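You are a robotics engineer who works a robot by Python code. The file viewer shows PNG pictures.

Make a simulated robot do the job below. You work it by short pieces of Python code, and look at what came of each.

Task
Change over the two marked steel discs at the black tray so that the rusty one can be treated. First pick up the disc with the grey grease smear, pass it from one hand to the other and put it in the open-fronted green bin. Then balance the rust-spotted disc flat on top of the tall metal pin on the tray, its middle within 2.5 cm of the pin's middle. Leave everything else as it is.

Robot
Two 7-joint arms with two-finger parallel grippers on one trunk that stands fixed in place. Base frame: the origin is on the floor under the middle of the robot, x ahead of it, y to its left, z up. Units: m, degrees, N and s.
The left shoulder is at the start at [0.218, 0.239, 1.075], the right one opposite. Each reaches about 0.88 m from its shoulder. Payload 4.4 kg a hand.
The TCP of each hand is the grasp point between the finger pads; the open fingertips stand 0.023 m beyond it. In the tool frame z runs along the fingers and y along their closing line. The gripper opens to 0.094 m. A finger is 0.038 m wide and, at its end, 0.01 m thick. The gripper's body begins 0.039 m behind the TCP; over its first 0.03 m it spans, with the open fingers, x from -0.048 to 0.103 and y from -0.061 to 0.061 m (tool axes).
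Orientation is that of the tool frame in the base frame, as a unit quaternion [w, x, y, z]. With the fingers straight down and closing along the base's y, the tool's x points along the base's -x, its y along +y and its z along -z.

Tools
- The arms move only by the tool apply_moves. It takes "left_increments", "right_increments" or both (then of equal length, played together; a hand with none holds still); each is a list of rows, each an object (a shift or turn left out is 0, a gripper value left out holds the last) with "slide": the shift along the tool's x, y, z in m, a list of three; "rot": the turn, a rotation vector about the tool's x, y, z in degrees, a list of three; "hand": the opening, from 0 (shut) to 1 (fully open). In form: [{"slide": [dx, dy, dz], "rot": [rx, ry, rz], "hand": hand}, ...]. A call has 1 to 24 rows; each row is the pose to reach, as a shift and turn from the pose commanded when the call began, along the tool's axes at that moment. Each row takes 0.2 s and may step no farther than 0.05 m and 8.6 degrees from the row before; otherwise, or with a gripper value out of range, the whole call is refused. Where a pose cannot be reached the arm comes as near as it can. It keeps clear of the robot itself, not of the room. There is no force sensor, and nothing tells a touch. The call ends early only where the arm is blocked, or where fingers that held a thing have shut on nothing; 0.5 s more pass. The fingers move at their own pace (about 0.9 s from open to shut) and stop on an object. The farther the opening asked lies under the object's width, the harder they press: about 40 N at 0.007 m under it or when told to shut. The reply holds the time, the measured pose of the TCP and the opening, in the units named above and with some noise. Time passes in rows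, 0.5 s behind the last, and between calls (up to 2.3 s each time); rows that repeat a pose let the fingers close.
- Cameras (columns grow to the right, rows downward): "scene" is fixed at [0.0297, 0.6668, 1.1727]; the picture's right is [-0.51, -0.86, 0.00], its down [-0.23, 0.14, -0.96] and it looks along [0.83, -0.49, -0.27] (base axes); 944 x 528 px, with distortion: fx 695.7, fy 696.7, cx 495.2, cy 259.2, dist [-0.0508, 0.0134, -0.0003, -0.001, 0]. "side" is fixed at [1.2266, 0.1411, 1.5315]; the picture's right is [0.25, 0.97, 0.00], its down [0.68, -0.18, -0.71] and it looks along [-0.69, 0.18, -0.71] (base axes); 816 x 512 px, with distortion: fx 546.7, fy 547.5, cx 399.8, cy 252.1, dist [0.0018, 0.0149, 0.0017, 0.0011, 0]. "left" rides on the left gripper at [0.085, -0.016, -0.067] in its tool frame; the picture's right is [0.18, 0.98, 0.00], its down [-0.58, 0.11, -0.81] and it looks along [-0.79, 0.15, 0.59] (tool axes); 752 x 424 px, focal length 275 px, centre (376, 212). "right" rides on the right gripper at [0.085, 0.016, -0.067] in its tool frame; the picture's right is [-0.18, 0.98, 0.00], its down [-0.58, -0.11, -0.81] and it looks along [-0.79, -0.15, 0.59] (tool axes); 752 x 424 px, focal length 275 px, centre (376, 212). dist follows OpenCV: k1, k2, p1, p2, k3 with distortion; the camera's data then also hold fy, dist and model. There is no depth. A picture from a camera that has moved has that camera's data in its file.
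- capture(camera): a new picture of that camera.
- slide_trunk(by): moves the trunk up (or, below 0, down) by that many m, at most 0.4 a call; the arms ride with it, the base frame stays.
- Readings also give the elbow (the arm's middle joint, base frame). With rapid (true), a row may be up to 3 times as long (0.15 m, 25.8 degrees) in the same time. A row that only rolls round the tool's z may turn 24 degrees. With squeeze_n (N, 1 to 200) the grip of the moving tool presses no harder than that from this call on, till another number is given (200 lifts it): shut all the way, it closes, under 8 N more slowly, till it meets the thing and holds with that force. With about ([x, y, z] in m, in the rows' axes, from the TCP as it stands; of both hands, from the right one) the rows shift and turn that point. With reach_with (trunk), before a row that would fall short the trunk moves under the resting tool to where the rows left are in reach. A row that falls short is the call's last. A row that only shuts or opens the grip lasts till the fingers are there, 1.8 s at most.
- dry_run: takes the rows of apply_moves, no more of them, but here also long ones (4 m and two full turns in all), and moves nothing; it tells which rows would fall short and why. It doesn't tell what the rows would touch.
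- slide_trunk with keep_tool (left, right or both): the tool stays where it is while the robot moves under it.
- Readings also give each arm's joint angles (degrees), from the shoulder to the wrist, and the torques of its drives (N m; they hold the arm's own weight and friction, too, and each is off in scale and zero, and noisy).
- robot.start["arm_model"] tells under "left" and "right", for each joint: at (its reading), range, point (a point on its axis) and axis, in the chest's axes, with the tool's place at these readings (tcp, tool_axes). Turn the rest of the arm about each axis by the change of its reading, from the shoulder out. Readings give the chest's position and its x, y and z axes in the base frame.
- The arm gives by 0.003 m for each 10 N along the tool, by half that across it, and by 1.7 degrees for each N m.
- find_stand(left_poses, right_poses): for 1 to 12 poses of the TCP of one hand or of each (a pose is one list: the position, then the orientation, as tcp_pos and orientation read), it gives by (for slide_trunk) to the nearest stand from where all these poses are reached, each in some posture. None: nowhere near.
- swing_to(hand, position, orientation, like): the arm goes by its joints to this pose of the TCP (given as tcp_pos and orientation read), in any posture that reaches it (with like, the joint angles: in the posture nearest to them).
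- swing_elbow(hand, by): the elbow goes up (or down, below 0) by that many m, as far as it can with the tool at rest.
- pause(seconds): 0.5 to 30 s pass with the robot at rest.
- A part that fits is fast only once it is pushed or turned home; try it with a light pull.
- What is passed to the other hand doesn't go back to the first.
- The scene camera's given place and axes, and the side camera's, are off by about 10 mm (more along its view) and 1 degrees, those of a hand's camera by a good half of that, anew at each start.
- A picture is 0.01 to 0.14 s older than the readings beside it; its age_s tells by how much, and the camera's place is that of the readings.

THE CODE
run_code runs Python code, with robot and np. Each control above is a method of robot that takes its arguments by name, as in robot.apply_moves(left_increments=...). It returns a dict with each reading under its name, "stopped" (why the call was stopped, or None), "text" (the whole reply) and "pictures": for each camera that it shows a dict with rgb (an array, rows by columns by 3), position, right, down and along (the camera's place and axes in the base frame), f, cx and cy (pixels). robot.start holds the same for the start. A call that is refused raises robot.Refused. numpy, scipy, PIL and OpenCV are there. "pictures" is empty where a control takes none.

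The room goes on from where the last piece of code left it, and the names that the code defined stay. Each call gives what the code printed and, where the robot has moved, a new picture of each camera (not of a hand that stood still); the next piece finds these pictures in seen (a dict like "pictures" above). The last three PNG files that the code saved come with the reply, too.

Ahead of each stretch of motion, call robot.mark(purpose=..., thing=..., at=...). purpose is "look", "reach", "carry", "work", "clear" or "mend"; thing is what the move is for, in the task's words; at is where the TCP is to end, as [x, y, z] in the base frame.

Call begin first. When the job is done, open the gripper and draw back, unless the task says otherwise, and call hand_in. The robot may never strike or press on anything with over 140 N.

Request:
begin()

```text
The code runs in /workdir/runs/start0.
time: 0.0
left_tcp_pos: [0.4516, 0.4485, 1.1556]
left_orientation: [0.0, 0.0, 1.0, 0.0]
left_grip_width: 0.0942
left_joint angles: [83.9, 146.4, -39.7, 123.9, 133.4, -87.9, 14.9]
left_joint torques: [0.64, 9.44, 6.31, -7.03, 0.08, -0.04, -0.13]
left_elbow: [0.1114, 0.5122, 1.3075]
right_tcp_pos: [0.6194, 0.0006, 1.0866]
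right_orientation: [0.0, -0.001, 1.0, 0.0]
right_grip_width: 0.0942
right_joint angles: [117.3, 41.8, -48.0, 105.1, -83.2, 115.2, -89.4]
right_joint torques: [27.97, 2.69, 13.5, -1.34, -0.14, 0.44, -0.18]
right_elbow: [0.5877, -0.3121, 1.0987]
trunk travel left (down, up): [-0.091, 0.297]
chest position: [0.1724, -0.0001, 1.083]
chest axes: [[0.8353, -0.0002, -0.5497], [0.0002, 1.0, 0.0], [0.5497, -0.0001, 0.8353]]
at 0 s; pictures: scene, right, left, side
```

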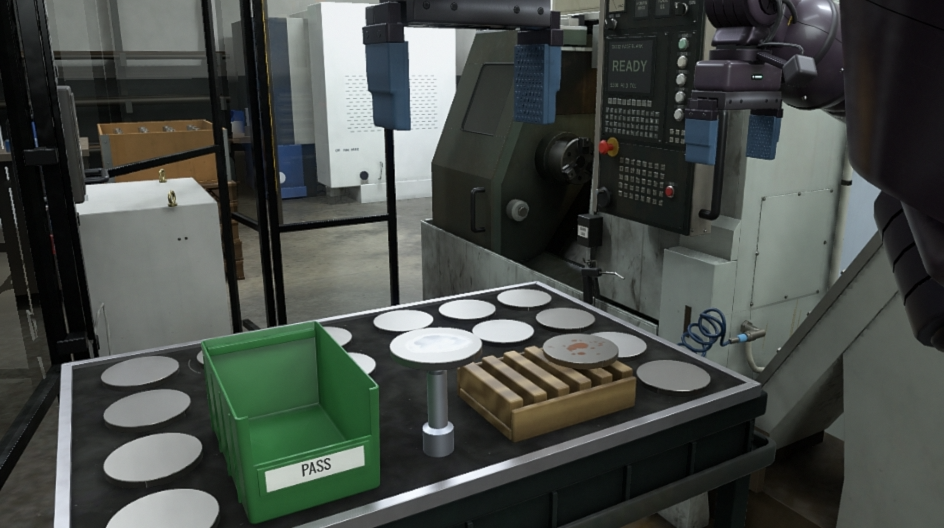

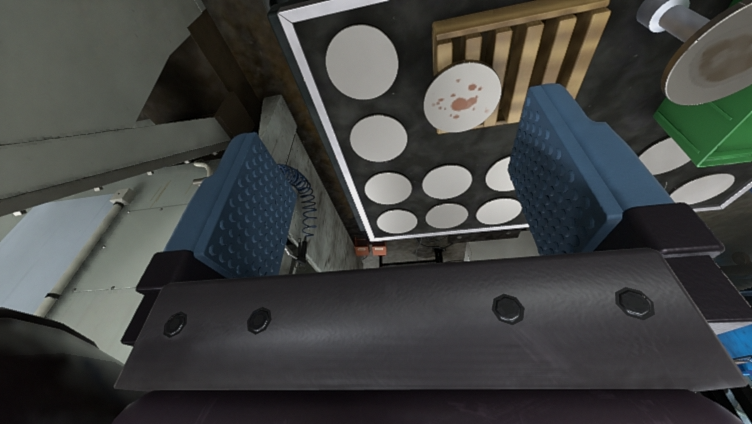

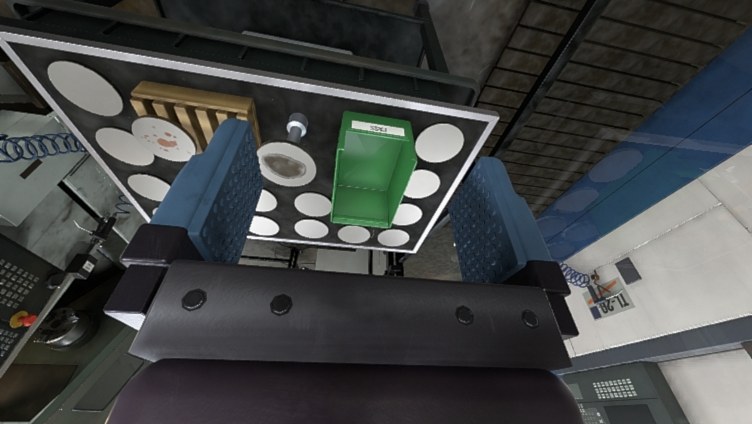

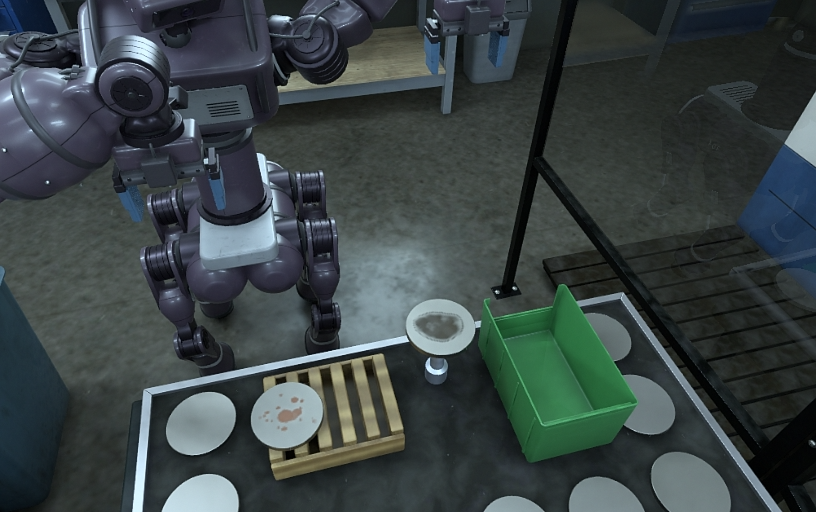

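```python
import cv2, json
from PIL import Image
S=robot.start
print(S.keys())
for k,p in S['pictures'].items():
    print(k,{a:(b if a!='rgb' else b.shape) for a,b in p.items()})
print(S['arm_model'])
def crop(p,box,s,name):
    im=Image.fromarray(p['rgb'] if isinstance(p,dict) else p).crop(box)
    im=im.resize((int(im.width*s),int(im.height*s)),Image.BICUBIC); im.save(name)
P0=S['pictures']
crop(P0['scene'],(370,290,690,480),4,'a.png')
crop(P0['side'],(230,270,510,490),4,'b.png')
crop(P0['right'],(400,0,752,180),4,'c.png')
```

```text
dict_keys(['stopped', 'text', 'time', 'left_tcp_pos', 'left_orientation', 'left_grip_width', 'left_joint angles', 'left_joint torques', 'left_elbow', 'right_tcp_pos', 'right_orientation', 'right_grip_width', 'right_joint angles', 'right_joint torques', 'right_elbow', 'trunk travel left (down, up)', 'chest position', 'chest axes', 'pictures', 'arm_model'])
scene {'position': array([0.0297, 0.6668, 1.1727]), 'right': array([-0.5093, -0.8606,  0.    ]), 'down': array([-0.2287,  0.1354, -0.964 ]), 'along': array([ 0.8296, -0.491 , -0.2658]), 'f': 695.7, 'cx': 495.2, 'cy': 259.2, 'fy': 696.7, 'dist': array([-0.0508,  0.0134, -0.0003, -0.001 ,  0.    ]), 'model': 'radial', 'age_s': 0.085, 'rgb': (528, 944, 3)}
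right {'position': array([0.5328, 0.0168, 1.1514]), 'right': array([ 1.854e-01,  9.827e-01, -1.000e-04]), 'down': array([ 0.5816, -0.1097,  0.806 ]), 'along': array([ 0.7921, -0.1495, -0.5919]), 'f': 275.3, 'cx': 376.0, 'cy': 212.0, 'age_s': 0.021, 'rgb': (424, 752, 3)}
left {'position': array([0.3671, 0.4302, 1.2208]), 'right': array([-1.843e-01,  9.829e-01, -9.000e-04]), 'down': array([0.5812, 0.1097, 0.8063]), 'along': array([ 0.7926,  0.148 , -0.5915]), 'f': 275.3, 'cx': 376.0, 'cy': 212.0, 'age_s': 0.018, 'rgb': (424, 752, 3)}
side {'position': array([1.2266, 0.1411, 1.5315]), 'right': array([0.2486, 0.9686, 0.    ]), 'down': array([ 0.6845, -0.1757, -0.7075]), 'along': array([-0.6853,  0.1759, -0.7067]), 'f': 546.7, 'cx': 399.8, 'cy': 252.1, 'fy': 547.5, 'dist': array([0.0018, 0.0149, 0.0017, 0.0011, 0.    ]), 'model': 'radial', 'age_s': 0.051, 'rgb': (512, 816, 3)}
{'left': {'at': [83.95, 146.37, -39.72, 123.92, 133.38, -87.92, 14.89], 'range': [[-66.0, 170.0], [-23.0, 147.0], [-147.0, 147.0], [2.0, 144.0], [-164.0, 164.0], [-115.0, 115.0], [-172.0, 172.0]], 'point': [[0.02, 0.1708, 0.0], [0.0417, 0.239, 0.0187], [-0.0288, 0.32, 0.0515], [-0.1753, 0.5144, 0.1536], [-0.0903, 0.5081, 0.2308], [0.104, 0.4477, 0.3485], [0.1342, 0.4477, 0.3025]], 'axis': [[0.0, -0.9553, -0.2955], [0.1054, -0.2939, 0.95], [0.6282, -0.7209, -0.2927], [0.5256, 0.6706, -0.5235], [-0.8266, 0.257, -0.5006], [-0.2148, -0.9664, -0.1414], [-0.5498, 0.0, 0.8353]], 'slides': [False, False, False, False, False, False, False], 'tcp': [0.1931, 0.4477, 0.2132], 'tool_axes': [[-0.8353, 0.0002, -0.5498], [0.0001, 1.0, 0.0001], [0.5498, 0.0, -0.8353]]}, 'right': {'at': [117.32, 41.83, -48.03, 105.12, -83.25, 115.16, -89.42], 'range': [[-66.0, 170.0], [-23.0, 147.0], [-147.0, 147.0], [2.0, 144.0], [-164.0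, 164.0], [-115.0, 115.0], [-172.0, 172.0]], 'point': [[0.02, -0.1708, 0.0], [0.0394, -0.2354, 0.0305], [0.1301, -0.2663, 0.0891], [0.3408, -0.311, 0.2417], [0.3385, -0.2122, 0.3006], [0.2819, 0.0005, 0.3829], [0.3121, 0.0005, 0.337]], 'axis': [[0.0, -0.9553, 0.2955], [0.4589, -0.2626, -0.8488], [0.8076, -0.275, 0.5217], [-0.5889, -0.4234, 0.6884], [-0.2411, 0.9051, 0.3503], [-0.8353, -0.0098, -0.5498], [0.5498, 0.0, -0.8353]], 'slides': [False, False, False, False, False, False, False], 'tcp': [0.3709, 0.0005, 0.2476], 'tool_axes': [[-0.8353, 0.0004, -0.5498], [0.0003, 1.0, 0.0002], [0.5498, 0.0, -0.8353]]}}
at 0 s; pictures: a.png, b.png, c.png
```

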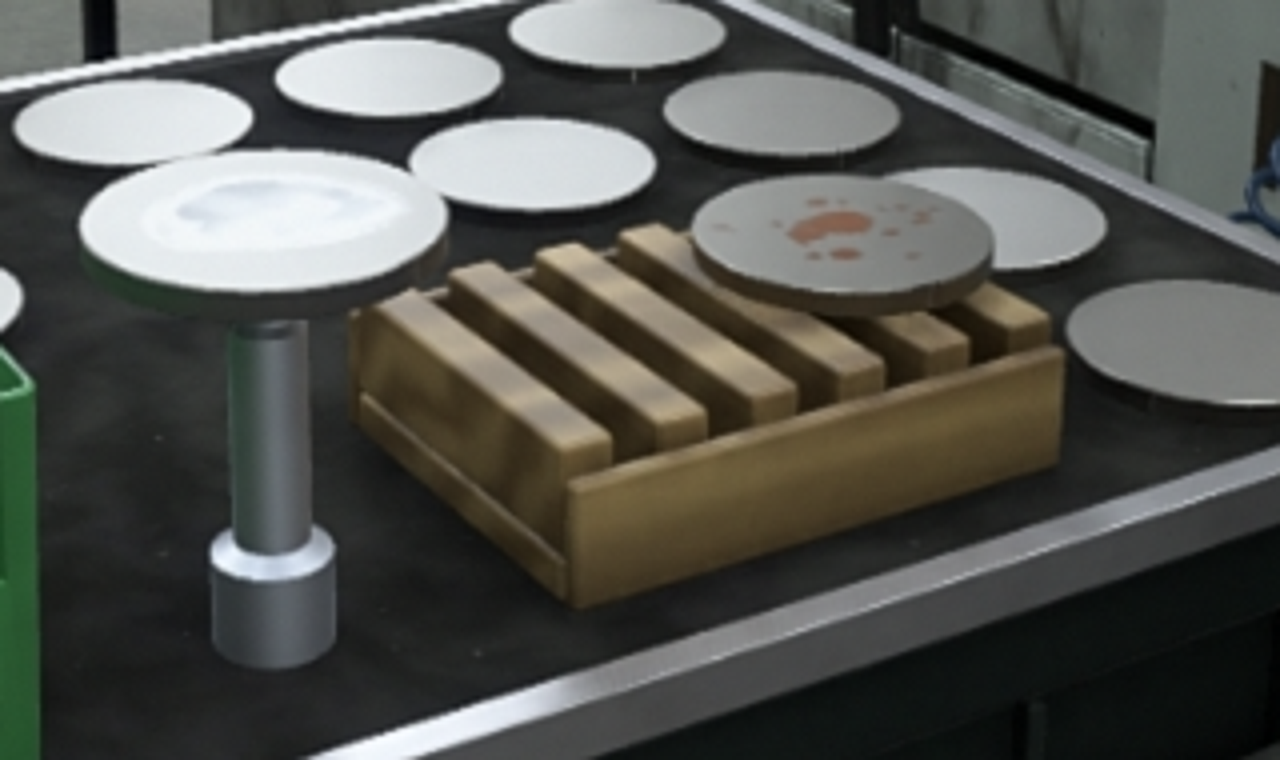

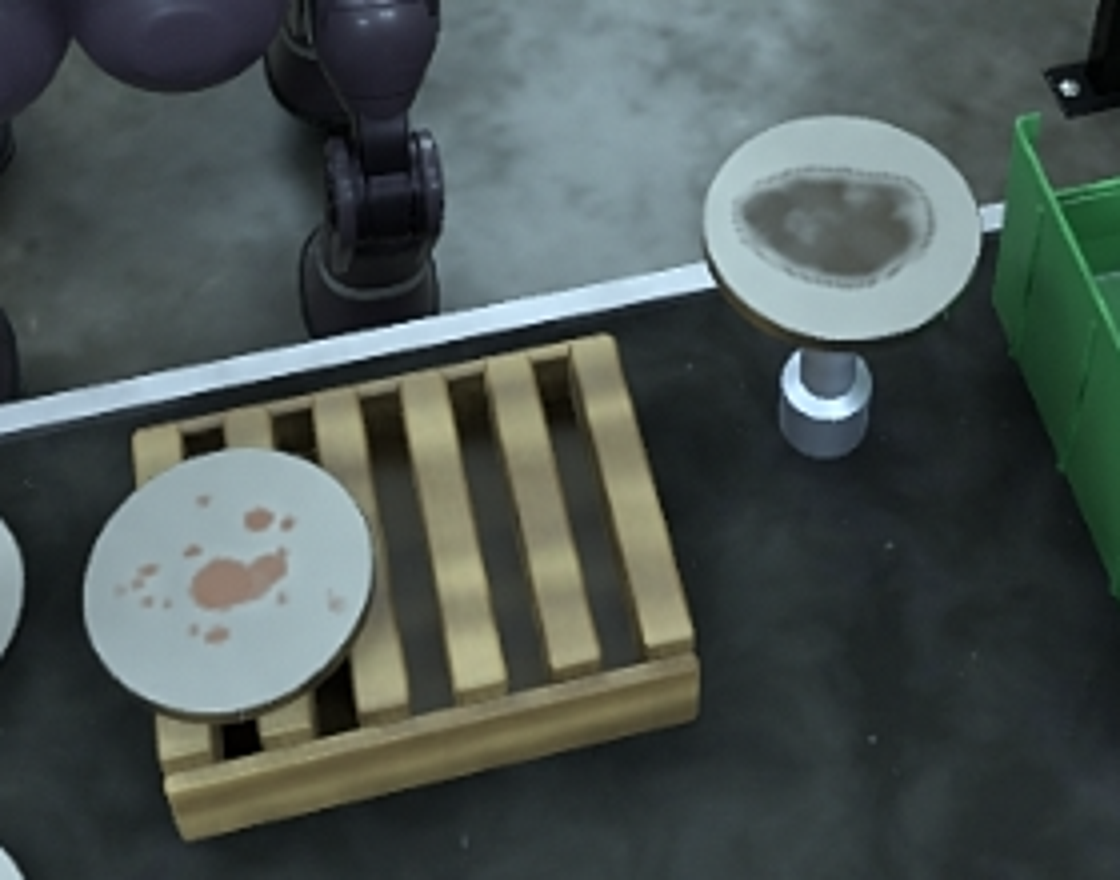

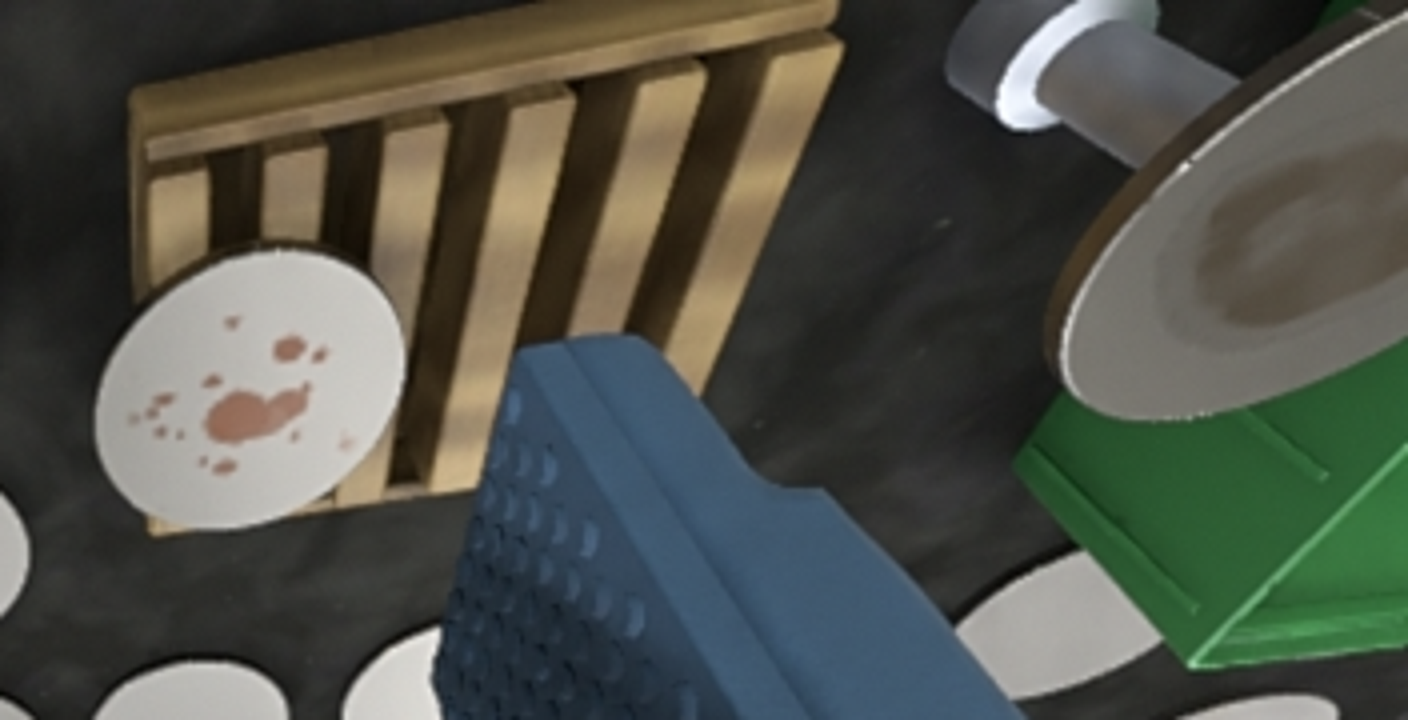

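```python
from scipy.spatial.transform import Rotation as Rot
from scipy.optimize import least_squares
def camR(p): 
    M=np.array([p['right'],p['down'],p['along']],float)
    u,s,vt=np.linalg.svd(M); return u@vt
def proj(p,X):
    X=np.atleast_2d(X); c=(X-p['position'])@camR(p).T
    x=c[:,0]/c[:,2]; y=c[:,1]/c[:,2]
    d=p.get('dist')
    if d is not None:
        r2=x*x+y*y; k=1+d[0]*r2+d[1]*r2**2+d[4]*r2**3
        x,y=x*k+2*d[2]*x*y+d[3]*(r2+2*x*x), y*k+d[2]*(r2+2*y*y)+2*d[3]*x*y
    return np.c_[p['f']*x+p['cx'],p.get('fy',p['f'])*y+p['cy']]
def ray(p,uv):
    K=np.array([[p['f'],0,p['cx']],[0,p.get('fy',p['f']),p['cy']],[0,0,1]])
    d=p.get('dist'); 
    n=cv2.undistortPoints(np.array(uv,float).reshape(-1,1,2),K,np.zeros(5) if d is None else np.array(d)).reshape(-1,2)
    v=np.c_[n,np.ones(len(n))]@camR(p); return v/np.linalg.norm(v,axis=1)[:,None]
def tri(obs):
    A=np.zeros((3,3));b=np.zeros(3)
    for p,uv in obs:
        v=ray(p,uv)[0];M=np.eye(3)-np.outer(v,v);A+=M;b+=M@p['position']
    X=np.linalg.solve(A,b)
    return X,[np.round(proj(p,X)[0]-uv,1) for p,uv in obs]
def onz(p,uv,z):
    v=ray(p,uv);t=(z-p['position'][2])/v[:,2];return p['position']+v*t[:,None]
np.set_printoptions(precision=4,suppress=True,linewidth=150)
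sc,sd,rc,lc=[P0[k] for k in('scene','side','right','left')]
print('grease',tri([(sc,(436,345)),(sd,(440.5,327)),(lc,(287,164))]))
print('rust',tri([(sc,(580.5,348.5)),(sd,(287,415)),(rc,(462.5,97)),(lc,(163,139))]))
crop(lc,(110,60,440,250),4,'a.png')
crop(sc,(180,300,420,528),4,'b.png')
crop(sd,(460,270,680,480),4,'c.png')
```

```text
grease (array([0.7419, 0.3319, 0.8512]), [array([-2.4, -1.6]), array([0.9, 0.2]), array([-1.9, -2. ])])
rust (array([0.7822, 0.0855, 0.7807]), [array([-5.2, -2.1]), array([ 3.9, -5.5]), array([-9.5,  5.8]), array([ 0.8, -4.4])])
at 0 s; pictures: a.png, b.png, c.png
```

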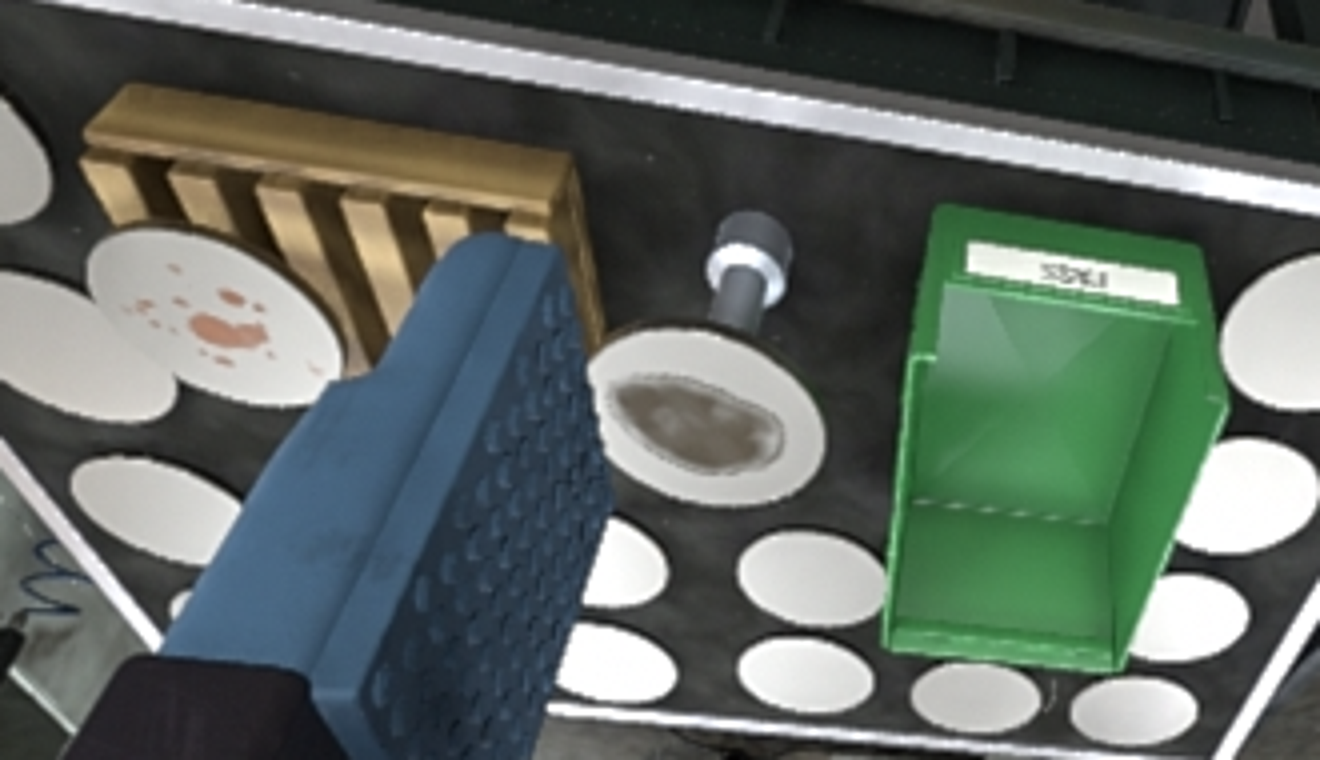

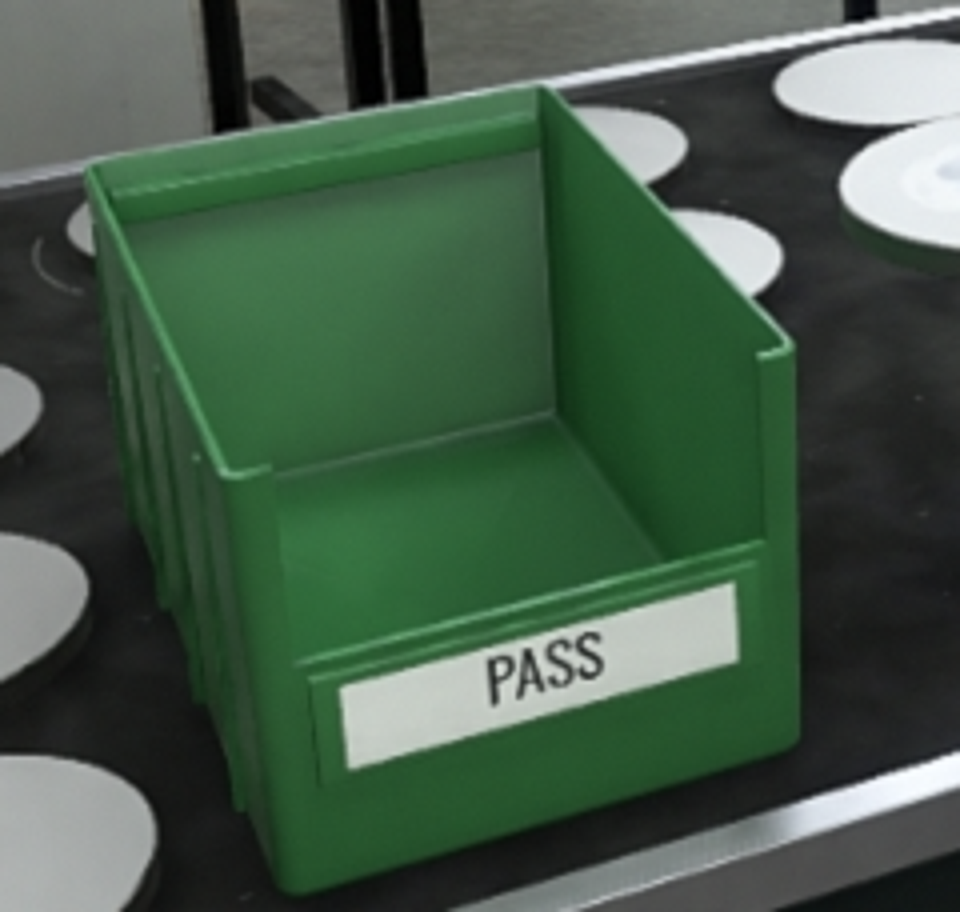

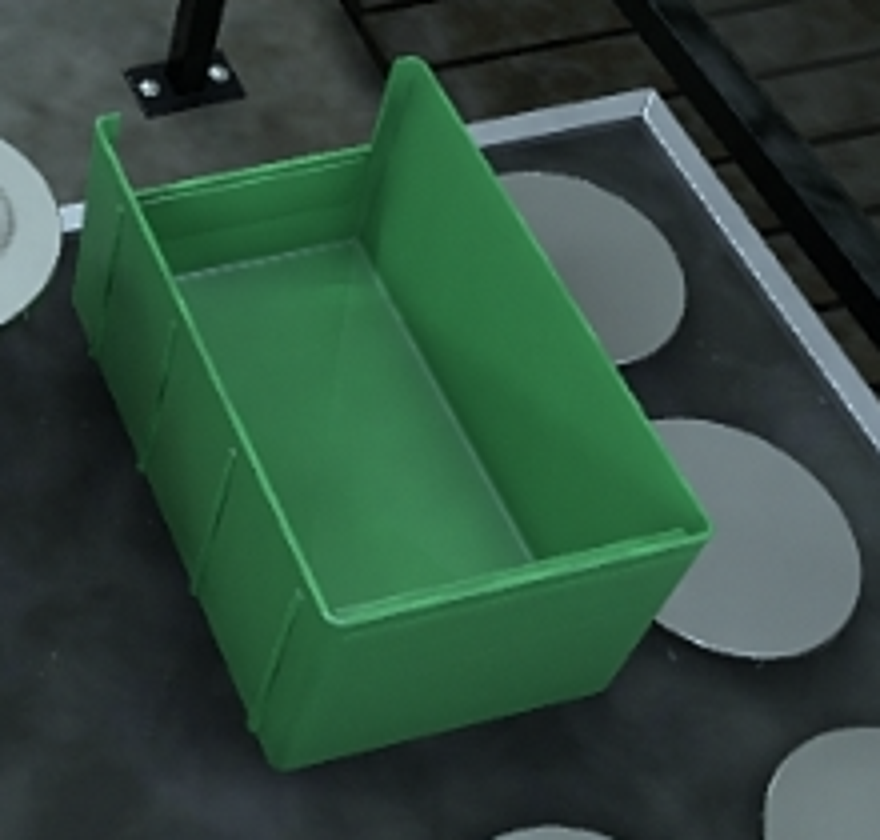

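```python
crop(sc,(340,0,800,180),3,'a.png')
crop(sd,(90,0,540,240),3,'b.png')
def mosaic(items,name,h=14,s=10,n=5):
    tiles=[]
    for p,uv in items:
        u,v=int(round(uv[0])),int(round(uv[1]))
        im=Image.fromarray(p['rgb']).crop((u-h,v-h,u+h,v+h)).resize((2*h*s,2*h*s),Image.BICUBIC)
        a=np.array(im); c=(int((uv[0]-u+h+.5)*s),int((uv[1]-v+h+.5)*s))
        cv2.circle(a,c,3,(255,0,0),1); a[0]=255;a[:,0]=255; tiles.append(a)
    while len(tiles)%n: tiles.append(np.zeros_like(tiles[0]))
    Image.fromarray(np.vstack([np.hstack(tiles[i:i+n]) for i in range(0,len(tiles),n)])).save(name)
mosaic([(sc,(62,364)),(sc,(538,281)),(sc,(763,385)),(sd,(623,293)),(sd,(143,389)),(lc,(498,114)),(lc,(415,253)),(rc,(278,12)),(rc,(370,241))],'c.png')
```

```text
at 0 s; pictures: a.png, b.png, c.png
```

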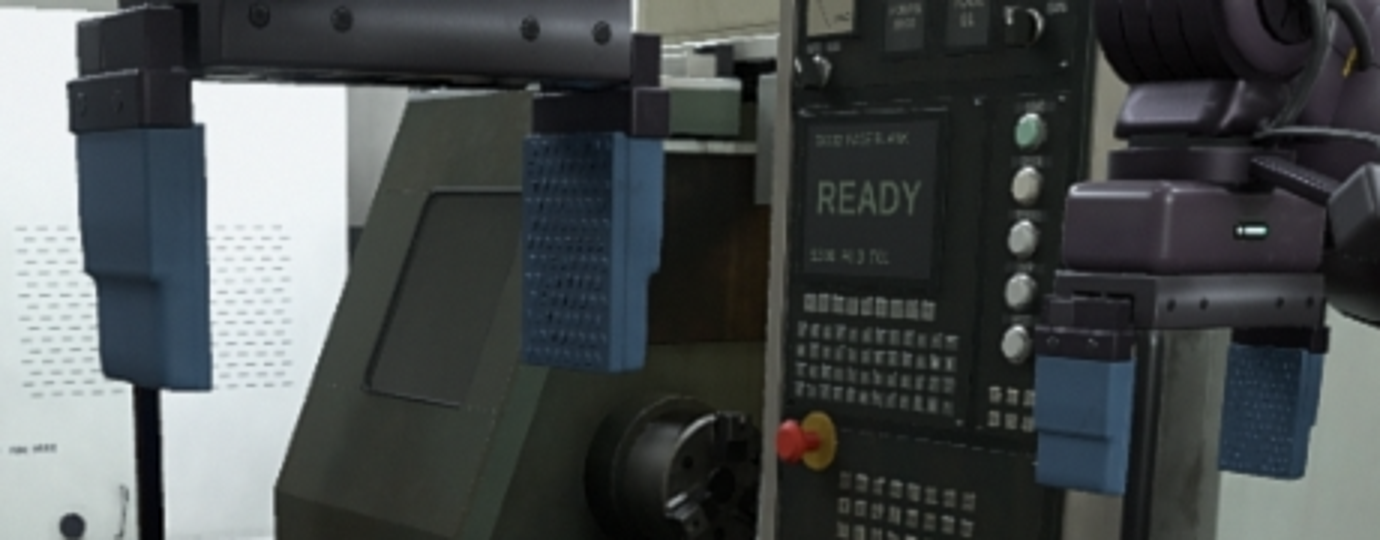

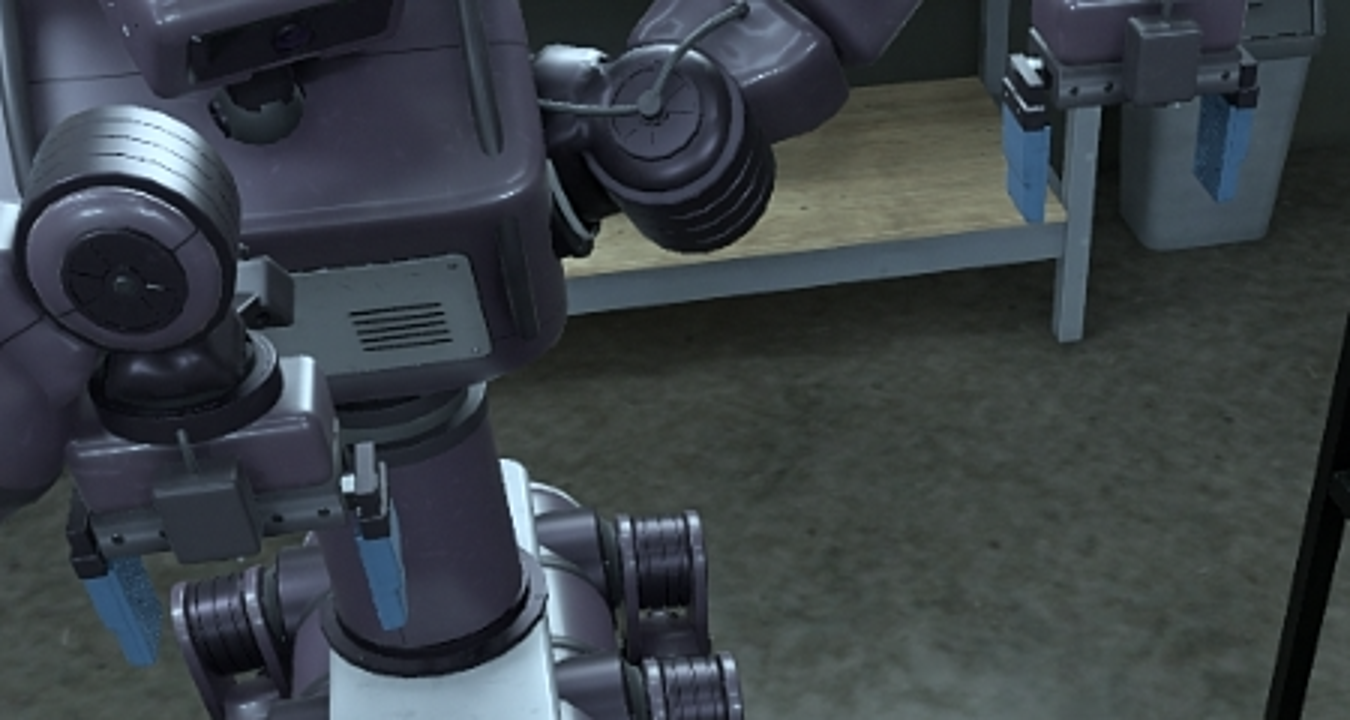

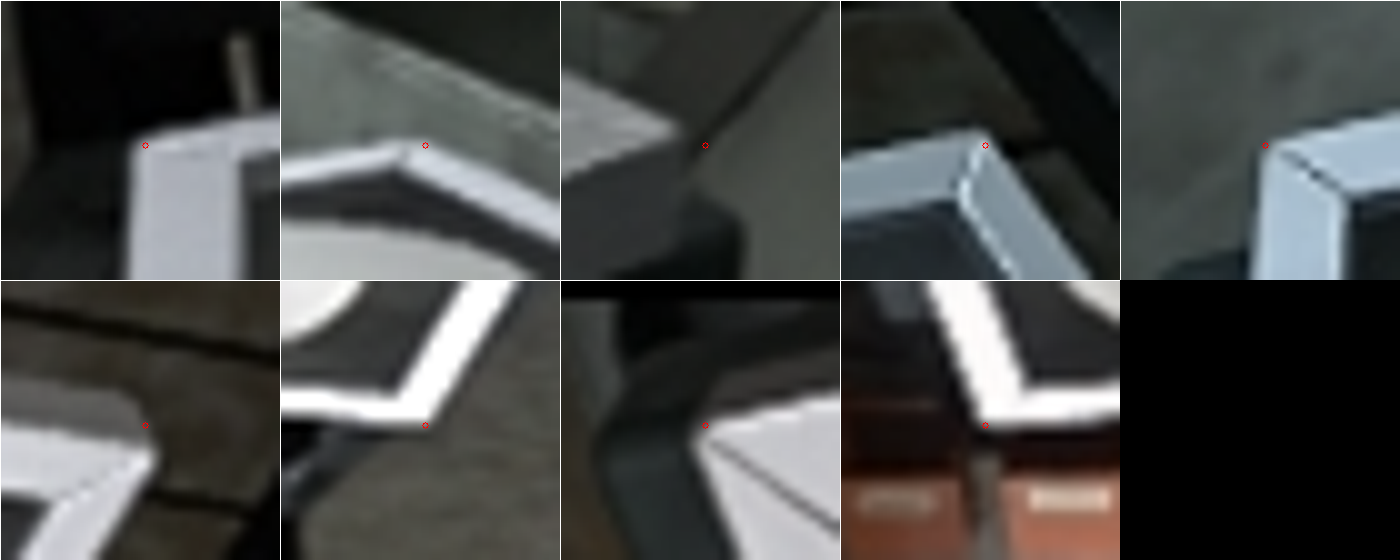

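```python
def Z(box,s): return lambda u,v:(box[0]+(u+.5)/s-.5,box[1]+(v+.5)/s-.5)
sa=Z((370,290),4); sb=Z((230,270),4); rcz=Z((400,0),4); lz=Z((110,60),4); sbin=Z((180,300),4); dbin=Z((460,270),4); sf=Z((340,0),3); df=Z((90,0),3)
def q2R(q): return Rot.from_quat([q[1],q[2],q[3],q[0]]).as_matrix()
def R2q(R): q=Rot.from_matrix(R).as_quat(); return [float(q[3]),float(q[0]),float(q[1]),float(q[2])]
pts={
'r2':{'scene':sa(845,254),'side':sb(259,519),'right':rcz(289,348),'left':lz(233,297)},
'r3':{'scene':sa(812,256),'side':sb(288,523),'right':rcz(320,354),'left':lz(260,308)},
'r4':{'scene':sa(891,232),'side':sb(192,551),'right':rcz(212,381),'left':lz(181,301)},
'r5':{'scene':sa(912,256),'side':sb(203,500),'right':rcz(232,322),'left':lz(175,268)},
'r6':{'scene':sa(722,228),'side':sb(337,603),'right':rcz(346,441),'left':lz(316,369)},
'r7':{'scene':sa(817,202),'side':sb(216,635),'right':rcz(224,467),'left':lz(222,360)},
'b_far+':{'scene':sbin(88,163),'side':dbin(712,534),'left':lz(1125,671)},
'b_far-':{'scene':sbin(547,85),'side':dbin(333,627),'left':lz(884,649),'right':rcz(1190,667)},
'b_near-':{'scene':sbin(794,346),'side':dbin(98,119),'left':lz(914,357)},
'b_near+':{'scene':sbin(223,477),'side':dbin(416,55),'left':lz(1228,402)},
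'bb_near+':{'scene':sbin(286,897),'left':lz(1200,245)},
'bb_near-':{'scene':sbin(800,743),'left':lz(936,204)},
'bb_far-':{'side':dbin(278,772),'right':rcz(1012,463)},
't_far+':{'scene':(60.7,363.6),'left':(415.3,252.8)},
't_far-':{'scene':(537,280.3),'right':(369.5,241.2)},
't_near-':{'scene':(760.7,383.5),'side':(143,389),'right':(276.7,12.5)},
't_near+':{'side':(622.7,291.2),'left':(499.2,116.7)},
'k_near+top':{'scene':sa(571,484),'right':rcz(836,18)},
'k_near+bot':{'scene':sa(577,608),'left':lz(571,153)},
'k_near-bot':{'scene':sa(1060,463),'left':lz(128,84),'right':rcz(131,92)},
's1_near+':{'scene':sa(562,449),'side':sb(613,335),'right':rcz(845,42)},
's1_far+':{'scene':sa(372,303),'side':sb(695,640)},
's6_near-':{'scene':sa(1050,316),'side':sb(132,432),'right':rcz(149,178),'left':lz(80,160)},
}
L0=np.array(S['left_tcp_pos']);R0=np.array(S['right_tcp_pos'])
def fp(T,dx,dy): return T+np.array([dx,dy,-0.023])
w=.019;i_=.0471;o_=.0571
known=[('scene',fp(L0,-w,i_),sf(211,389)),('scene',fp(L0,w,o_),sf(104,377)),('scene',fp(L0,w,-i_),sf(522,364)),('scene',fp(L0,-w,-o_),sf(642,369)),
('scene',fp(R0,w,o_),sf(1037,484)),('scene',fp(R0,-w,i_),sf(1124,491)),('scene',fp(R0,w,-i_),sf(1220,471)),('scene',fp(R0,-w,-o_),sf(1305,476)),
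('side',fp(R0,w,-o_),df(132,665)),('side',fp(R0,w,-i_),df(155,663)),('side',fp(R0,w,i_),df(385,629)),('side',fp(R0,w,o_),df(406,626)),
('side',fp(L0,w,-o_),df(1027,222)),('side',fp(L0,w,-i_),df(1043,220)),('side',fp(L0,w,i_),df(1218,201)),('side',fp(L0,w,o_),df(1234,199))]
cams=['scene','side','right','left']
def corr(p,d):
    # d: shift (camera axes), rotvec (camera axes)
    R=camR(p); q=dict(p); q['position']=np.array(p['position'])+d[:3]@R
    Rn=Rot.from_rotvec(d[3:]).as_matrix().T@R
    q['right'],q['down'],q['along']=Rn; return q
names=list(pts)
X0=np.array([tri([(P0[c],uv) for c,uv in pts[n].items()])[0] for n in names])
def res(x,show=False):
    D=x[:24].reshape(4,6);X=x[24:].reshape(-1,3);C={c:corr(P0[c],D[i]) for i,c in enumerate(cams)};r=[]
    for n,Xn in zip(names,X):
        for c,uv in pts[n].items():
            e=proj(C[c],Xn)[0]-uv; r+=list(e/(0.35 if n[0]=='r' else 0.7))
            if show and np.abs(e).max()>1: print('  ',n,c,e)
    for c,Xk,uv in known:
        e=proj(C[c],Xk)[0]-uv; r+=list(e/1.2)
        if show: print(c,e)
    for i,c in enumerate(cams):
        k=1 if i<2 else .6
        r+=list(D[i,:3]/(k*np.array([.006,.006,.01])))+list(D[i,3:]/(k*np.radians(.6)))
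    XX=dict(zip(names,X))
    for g in (['t_far+','t_far-','t_near-','t_near+'],['b_far+','b_far-','b_near-','b_near+'],['s1_near+','s1_far+','s6_near-']):
        zz=np.array([XX[n][2] for n in g]); r+=list((zz-zz.mean())/.001)
    return np.array(r)
sol=least_squares(res,np.r_[np.zeros(24),X0.ravel()],loss='soft_l1',f_scale=2,x_scale=0.01)
res(sol.x,True)
D=dict(zip(cams,sol.x[:24].reshape(4,6)))
for c in cams: print(c,D[c][:3],np.degrees(D[c][3:]))
XX=dict(zip(names,sol.x[24:].reshape(-1,3)))
for n in names: print(n,XX[n])
C0={c:corr(P0[c],D[c]) for c in cams}
```

```text
b_far+ left [-1.6256 -0.0111]
   s1_far+ scene [-1.8243 -0.6993]
   s1_far+ side [-1.6907 -0.6155]
scene [ 1.5312 -0.0664]
scene [-0.9169  0.4547]
scene [-1.662  -1.0477]
scene [0.353  0.2025]
scene [-0.2944 -0.0018]
scene [1.0229 0.8468]
scene [-1.439  -0.6433]
scene [0.3775 0.5517]
side [-0.1619  0.2789]
side [ 0.3827 -0.2653]
side [-1.1036 -0.0234]
side [-0.3408 -0.1686]
side [ 0.326  -0.0647]
side [ 1.1324 -0.078 ]
side [-0.5969 -0.0147]
side [-0.0484 -0.    ]
scene [-0.0039  0.0027  0.0115] [ 0.1771 -0.4706 -0.1185]
side [ 0.0005 -0.0042 -0.0081] [-0.2357  0.4493 -0.6695]
right [-0.0024  0.0035  0.0132] [-0.1416 -0.5966 -0.228 ]
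left [ 0.0058 -0.0007 -0.0053] [0.2725 0.1811 0.1667]
r2 [0.7716 0.1    0.7796]
r3 [0.7761 0.1108 0.7796]
r4 [0.779  0.0739 0.7797]
r5 [0.7584 0.0801 0.7796]
r6 [0.8133 0.1241 0.7795]
r7 [0.8156 0.0794 0.78  ]
b_far+ [0.9287 0.5773 0.8394]
b_far- [0.9289 0.4304 0.8393]
b_near- [0.6967 0.4303 0.839 ]
b_near+ [0.6961 0.5778 0.8391]
bb_near+ [0.7004 0.5746 0.7148]
bb_near- [0.7014 0.4326 0.7145]
bb_far- [0.9266 0.4348 0.7146]
t_far+ [1.2599 0.7583 0.7201]
t_far- [ 1.2631 -0.1516  0.7198]
t_near- [ 0.6548 -0.1474  0.7199]
t_near+ [0.652  0.7548 0.7203]
k_near+top [0.7099 0.2524 0.758 ]
k_near+bot [0.7046 0.2523 0.7166]
k_near-bot [0.7062 0.0539 0.7154]
s1_near+ [0.7137 0.2528 0.7672]
s1_far+ [0.8511 0.2507 0.7652]
s6_near- [0.7132 0.0546 0.7673]
at 0 s; pictures: none, as the robot has not moved
```

```python
from scipy.ndimage import map_coordinates
def circ(c,r,n=72,R=np.eye(3)):
    a=np.linspace(0,2*np.pi,n,endpoint=False); return np.array(c)+np.c_[r*np.cos(a),r*np.sin(a),0*a]@R.T
def edges(p,c,r,w=3,n=72,R=np.eye(3),thr=12):
    g=p['rgb'].astype(float).mean(2); uv=proj(p,circ(c,r,n,R)); t=np.roll(uv,-1,0)-np.roll(uv,1,0)
    nn=np.c_[t[:,1],-t[:,0]];nn/=np.linalg.norm(nn,axis=1)[:,None]
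    if ((uv-uv.mean(0))*nn).sum()<0: nn=-nn
    out=[];s=np.arange(-w,w+.01,.1)
    for u,m in zip(uv,nn):
        if not(4<u[0]<g.shape[1]-5 and 4<u[1]<g.shape[0]-5): continue
        f=lambda s:map_coordinates(g,[u[1]+m[1]*s,u[0]+m[0]*s],order=1)
        d=f(s-.8)-f(s+.8);k=d.argmax()
        if d[k]>thr and 0<k<len(s)-1: out.append(u+m*s[k])
    return np.array(out)
def fitdisc(cs,c,r,it=3,fixr=None,w0=4):
    x=np.r_[c,r]
    for k in range(it):
        E=[(p,edges(p,x[:3],x[3],w=w0 if k==0 else 2)) for p in cs]
        def f(x):
            o=[]
            for p,e in E:
                if len(e)==0: continue
                Q=onz(p,e,x[2]);d=Q-x[:3];Qc=x[:3]+d/np.linalg.norm(d,axis=1)[:,None]*x[3]
                o+=list(np.linalg.norm(proj(p,Qc)-e,axis=1)*np.sign(np.linalg.norm(d,axis=1)-x[3]))
            if fixr: o.append((x[3]-fixr)*1e5)
            return np.array(o)
        s=least_squares(f,x,loss='cauchy',f_scale=.5,x_scale=.01);x=s.x
    return x,np.median(np.abs(s.fun)),[len(e) for p,e in E]
G=fitdisc(list(C0.values()),[.742,.332,.851],.057);print(G)
U=fitdisc(list(C0.values()),[.793,.085,.78],.057);print(U)
def overlay(p,box,s,curves,name=None):
    im=Image.fromarray(p['rgb']).crop(box);a=np.array(im.resize((int(im.width*s),int(im.height*s)),Image.BICUBIC))
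    for cu in curves:
        for u in proj(p,cu):
            cv2.circle(a,(int((u[0]-box[0]+.5)*s),int((u[1]-box[1]+.5)*s)),1,(255,0,0),-1)
    if name: Image.fromarray(a).save(name)
    return a
g=G[0];u=U[0]
cur=[circ(g[:3],g[3]),circ(g[:3]-[0,0,.01],g[3]),circ(u[:3],u[3]),circ(u[:3]-[0,0,.01],u[3]),circ([g[0],g[1],.715],.02),circ([g[0],g[1],.745],.02),circ([g[0],g[1],.8],.0125)]
overlay(C0['scene'],(370,310,650,470),5,cur,'a.png');overlay(C0['side'],(230,280,510,470),5,cur,'b.png');overlay(C0['right'],(400,0,752,150),4,cur,'c.png');
```

```text
(array([0.7417, 0.3392, 0.8537, 0.0546]), np.float64(0.3042737873767604), [69, 71, 39, 64])
(array([0.7915, 0.0863, 0.7787, 0.0544]), np.float64(0.22700760731814618), [56, 72, 70, 62])
at 0 s; pictures: a.png, b.png, c.png
```

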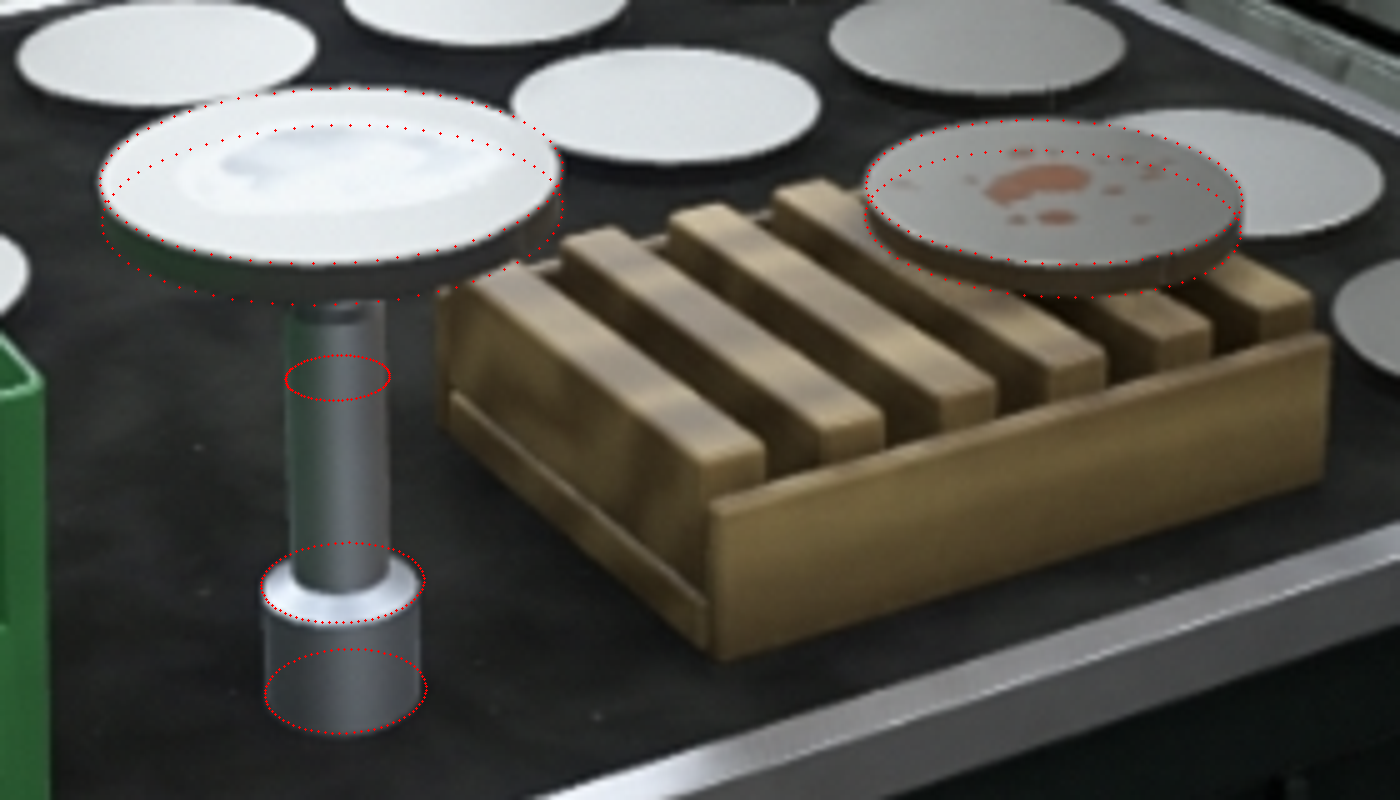

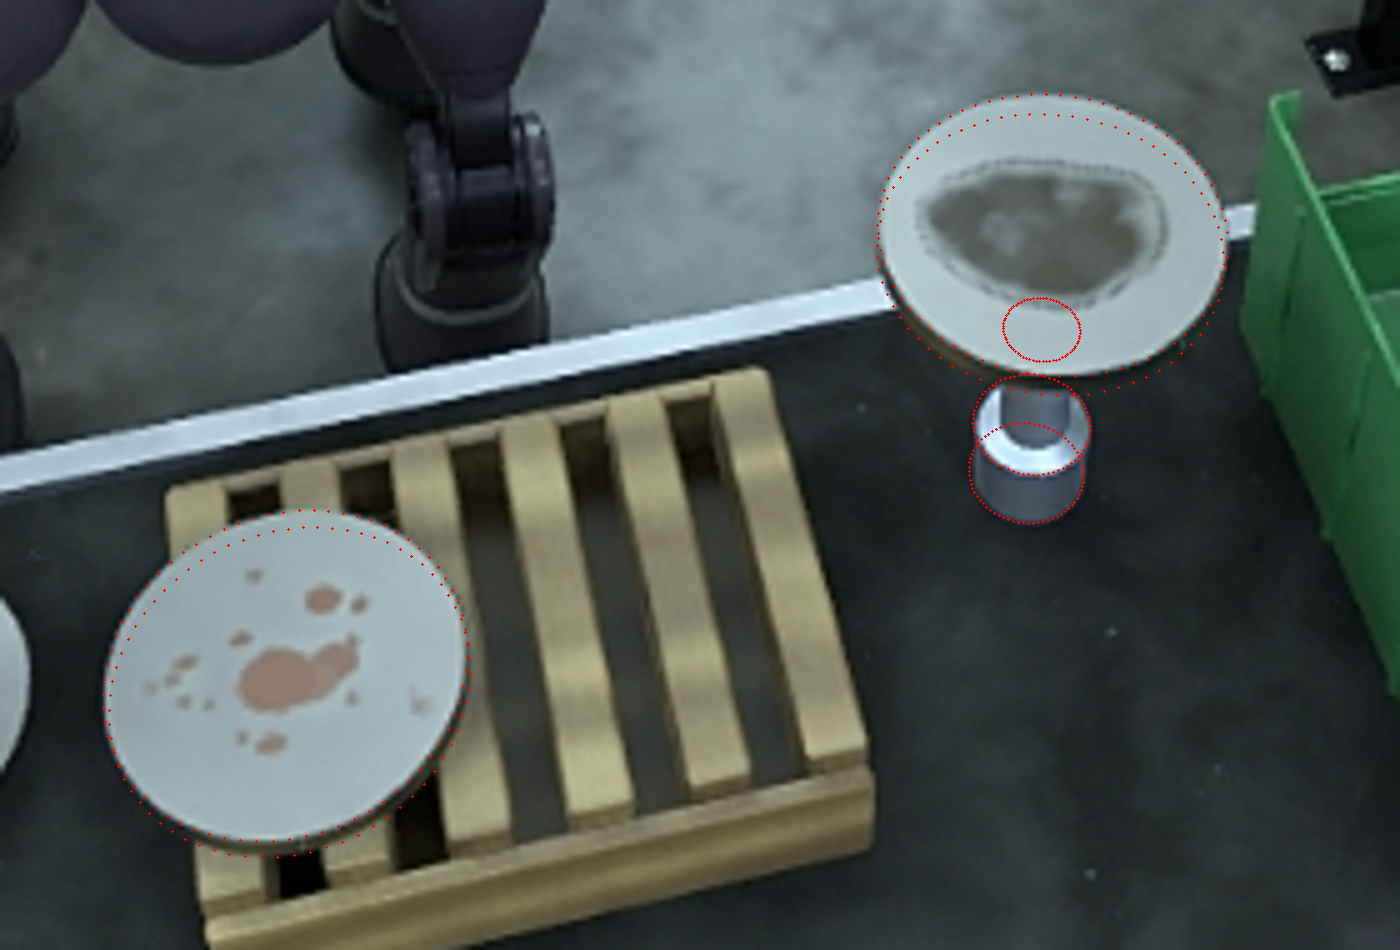

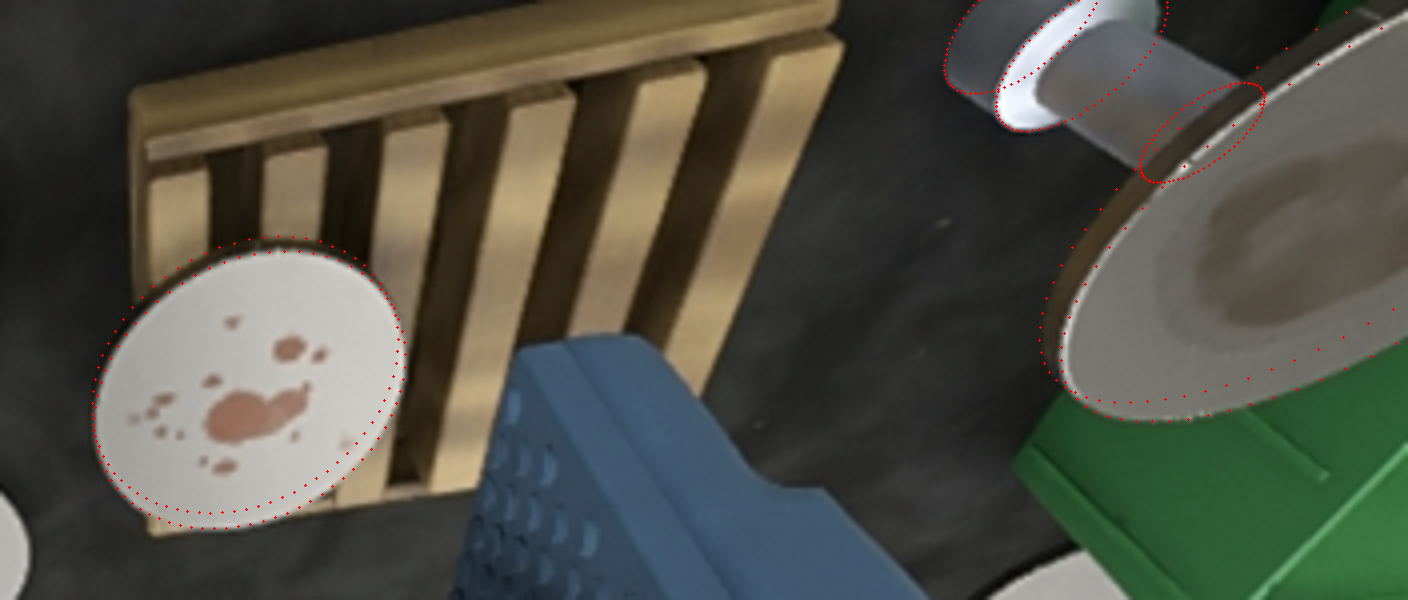

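```python
def seg(a,b,n=20): return np.linspace(a,b,n)
def boxw(lo,hi,n=15):
    import itertools
    o=[]
    for ax in range(3):
        oth=[i for i in range(3) if i!=ax]
        for s in itertools.product([0,1],repeat=2):
            a=np.array(lo,float)
            for i,k in zip(oth,s): a[i]=(lo,hi)[k][i]
            b=a.copy();b[ax]=hi[ax];o.append(seg(a,b,n))
    return np.vstack(o)
RR0=q2R(S['right_orientation']);RL0=q2R(S['left_orientation'])
parts=[([-.019,.047,-.03],[.019,.057,.023]),([-.019,-.057,-.03],[.019,-.047,.023]),([-.022,-.055,-.058],[.022,.055,-.039]),([-.03,-.05,-.088],[.03,.05,-.058]),([.07,-.005,-.09],[.103,.037,-.05])]
cur=[R0+boxw(*b)@RR0.T for b in parts]
overlay(C0['scene'],(660,0,860,170),6,cur,'a.png');overlay(C0['side'],(70,20,250,230),5,cur,'b.png')
crop(sc,(660,0,860,170),6,'c.png')
for uv in [(201,423),(201,503),(600,337),(640,404),(690,484),(606,506)]:
    print(uv,fitdisc([C0['side'],C0['scene']],onz(C0['side'],uv,.725)[0],.0545))
print('coil',tri([(C0['scene'],(713,312)),(C0['left'],(45,146))]))
print('post foot',onz(C0['side'],(507,290),0))
print('machine corner',tri([(C0['scene'],(729,263)),(C0['right'],(266,97))]))
print('front wall top',tri([(C0['scene'],sbin(300,662)),(C0['left'],lz(1195,322))]),tri([(C0['scene'],sbin(762,540)),(C0['left'],lz(942,282))]))
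print('lip',tri([(C0['scene'],sbin(757,354)),(C0['left'],lz(936,358)),(C0['side'],dbin(119,114))]))
print('rack -y edge',onz(C0['side'],[sb(132,432),sb(136,488),sb(155,715),sb(160,765)],.769),onz(C0['right'],[rcz(149,178),rcz(149,290)],.769))
```

```text
(201, 423) (array([ 0.7412, -0.0525,  0.7232,  0.0545]), np.float64(0.21659178715064648), [72, 72])
(201, 503) (array([ 0.8834, -0.0538,  0.7236,  0.0549]), np.float64(0.2760358221743425), [33, 48])
(600, 337) (array([0.741 , 0.6549, 0.7237, 0.0547]), np.float64(0.1164444183528752), [38, 39])
(640, 404) (array([0.8798, 0.6517, 0.7243, 0.0546]), np.float64(0.17606585756327242), [50, 72])
(690, 484) (array([1.0203, 0.6476, 0.7245, 0.055 ]), np.float64(0.16128696916722932), [48, 72])
(606, 506) (array([1.0251, 0.5119, 0.7193, 0.055 ]), np.float64(0.09114372900779949), [32, 11])
coil (array([ 0.8572, -0.2142,  0.7571]), [array([-18.2,   0.8]), array([-21.5,  -8.3])])
post foot [[0.0374 0.8773 0.    ]]
machine corner (array([ 0.6832, -0.1124,  0.9015]), [array([12. ,  1.5]), array([16.1, 10.1])])
front wall top (array([0.6977, 0.5652, 0.783 ]), [array([-0.2, -0.1]), array([-0.1, -0.1])]) (array([0.6986, 0.4403, 0.782 ]), [array([0.9, 0.3]), array([0.4, 0.4])])
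lip (array([0.6963, 0.4405, 0.8388]), [array([0.1, 0.3]), array([0.1, 0.3]), array([-0.1, -0.1])])
rack -y edge [[0.714  0.0543 0.769 ]
 [0.74   0.054  0.769 ]
 [0.8354 0.0537 0.769 ]
 [0.8546 0.0539 0.769 ]] [[0.7119 0.0543 0.769 ]
 [0.7478 0.0538 0.769 ]]
at 0 s; pictures: a.png, b.png, c.png
```

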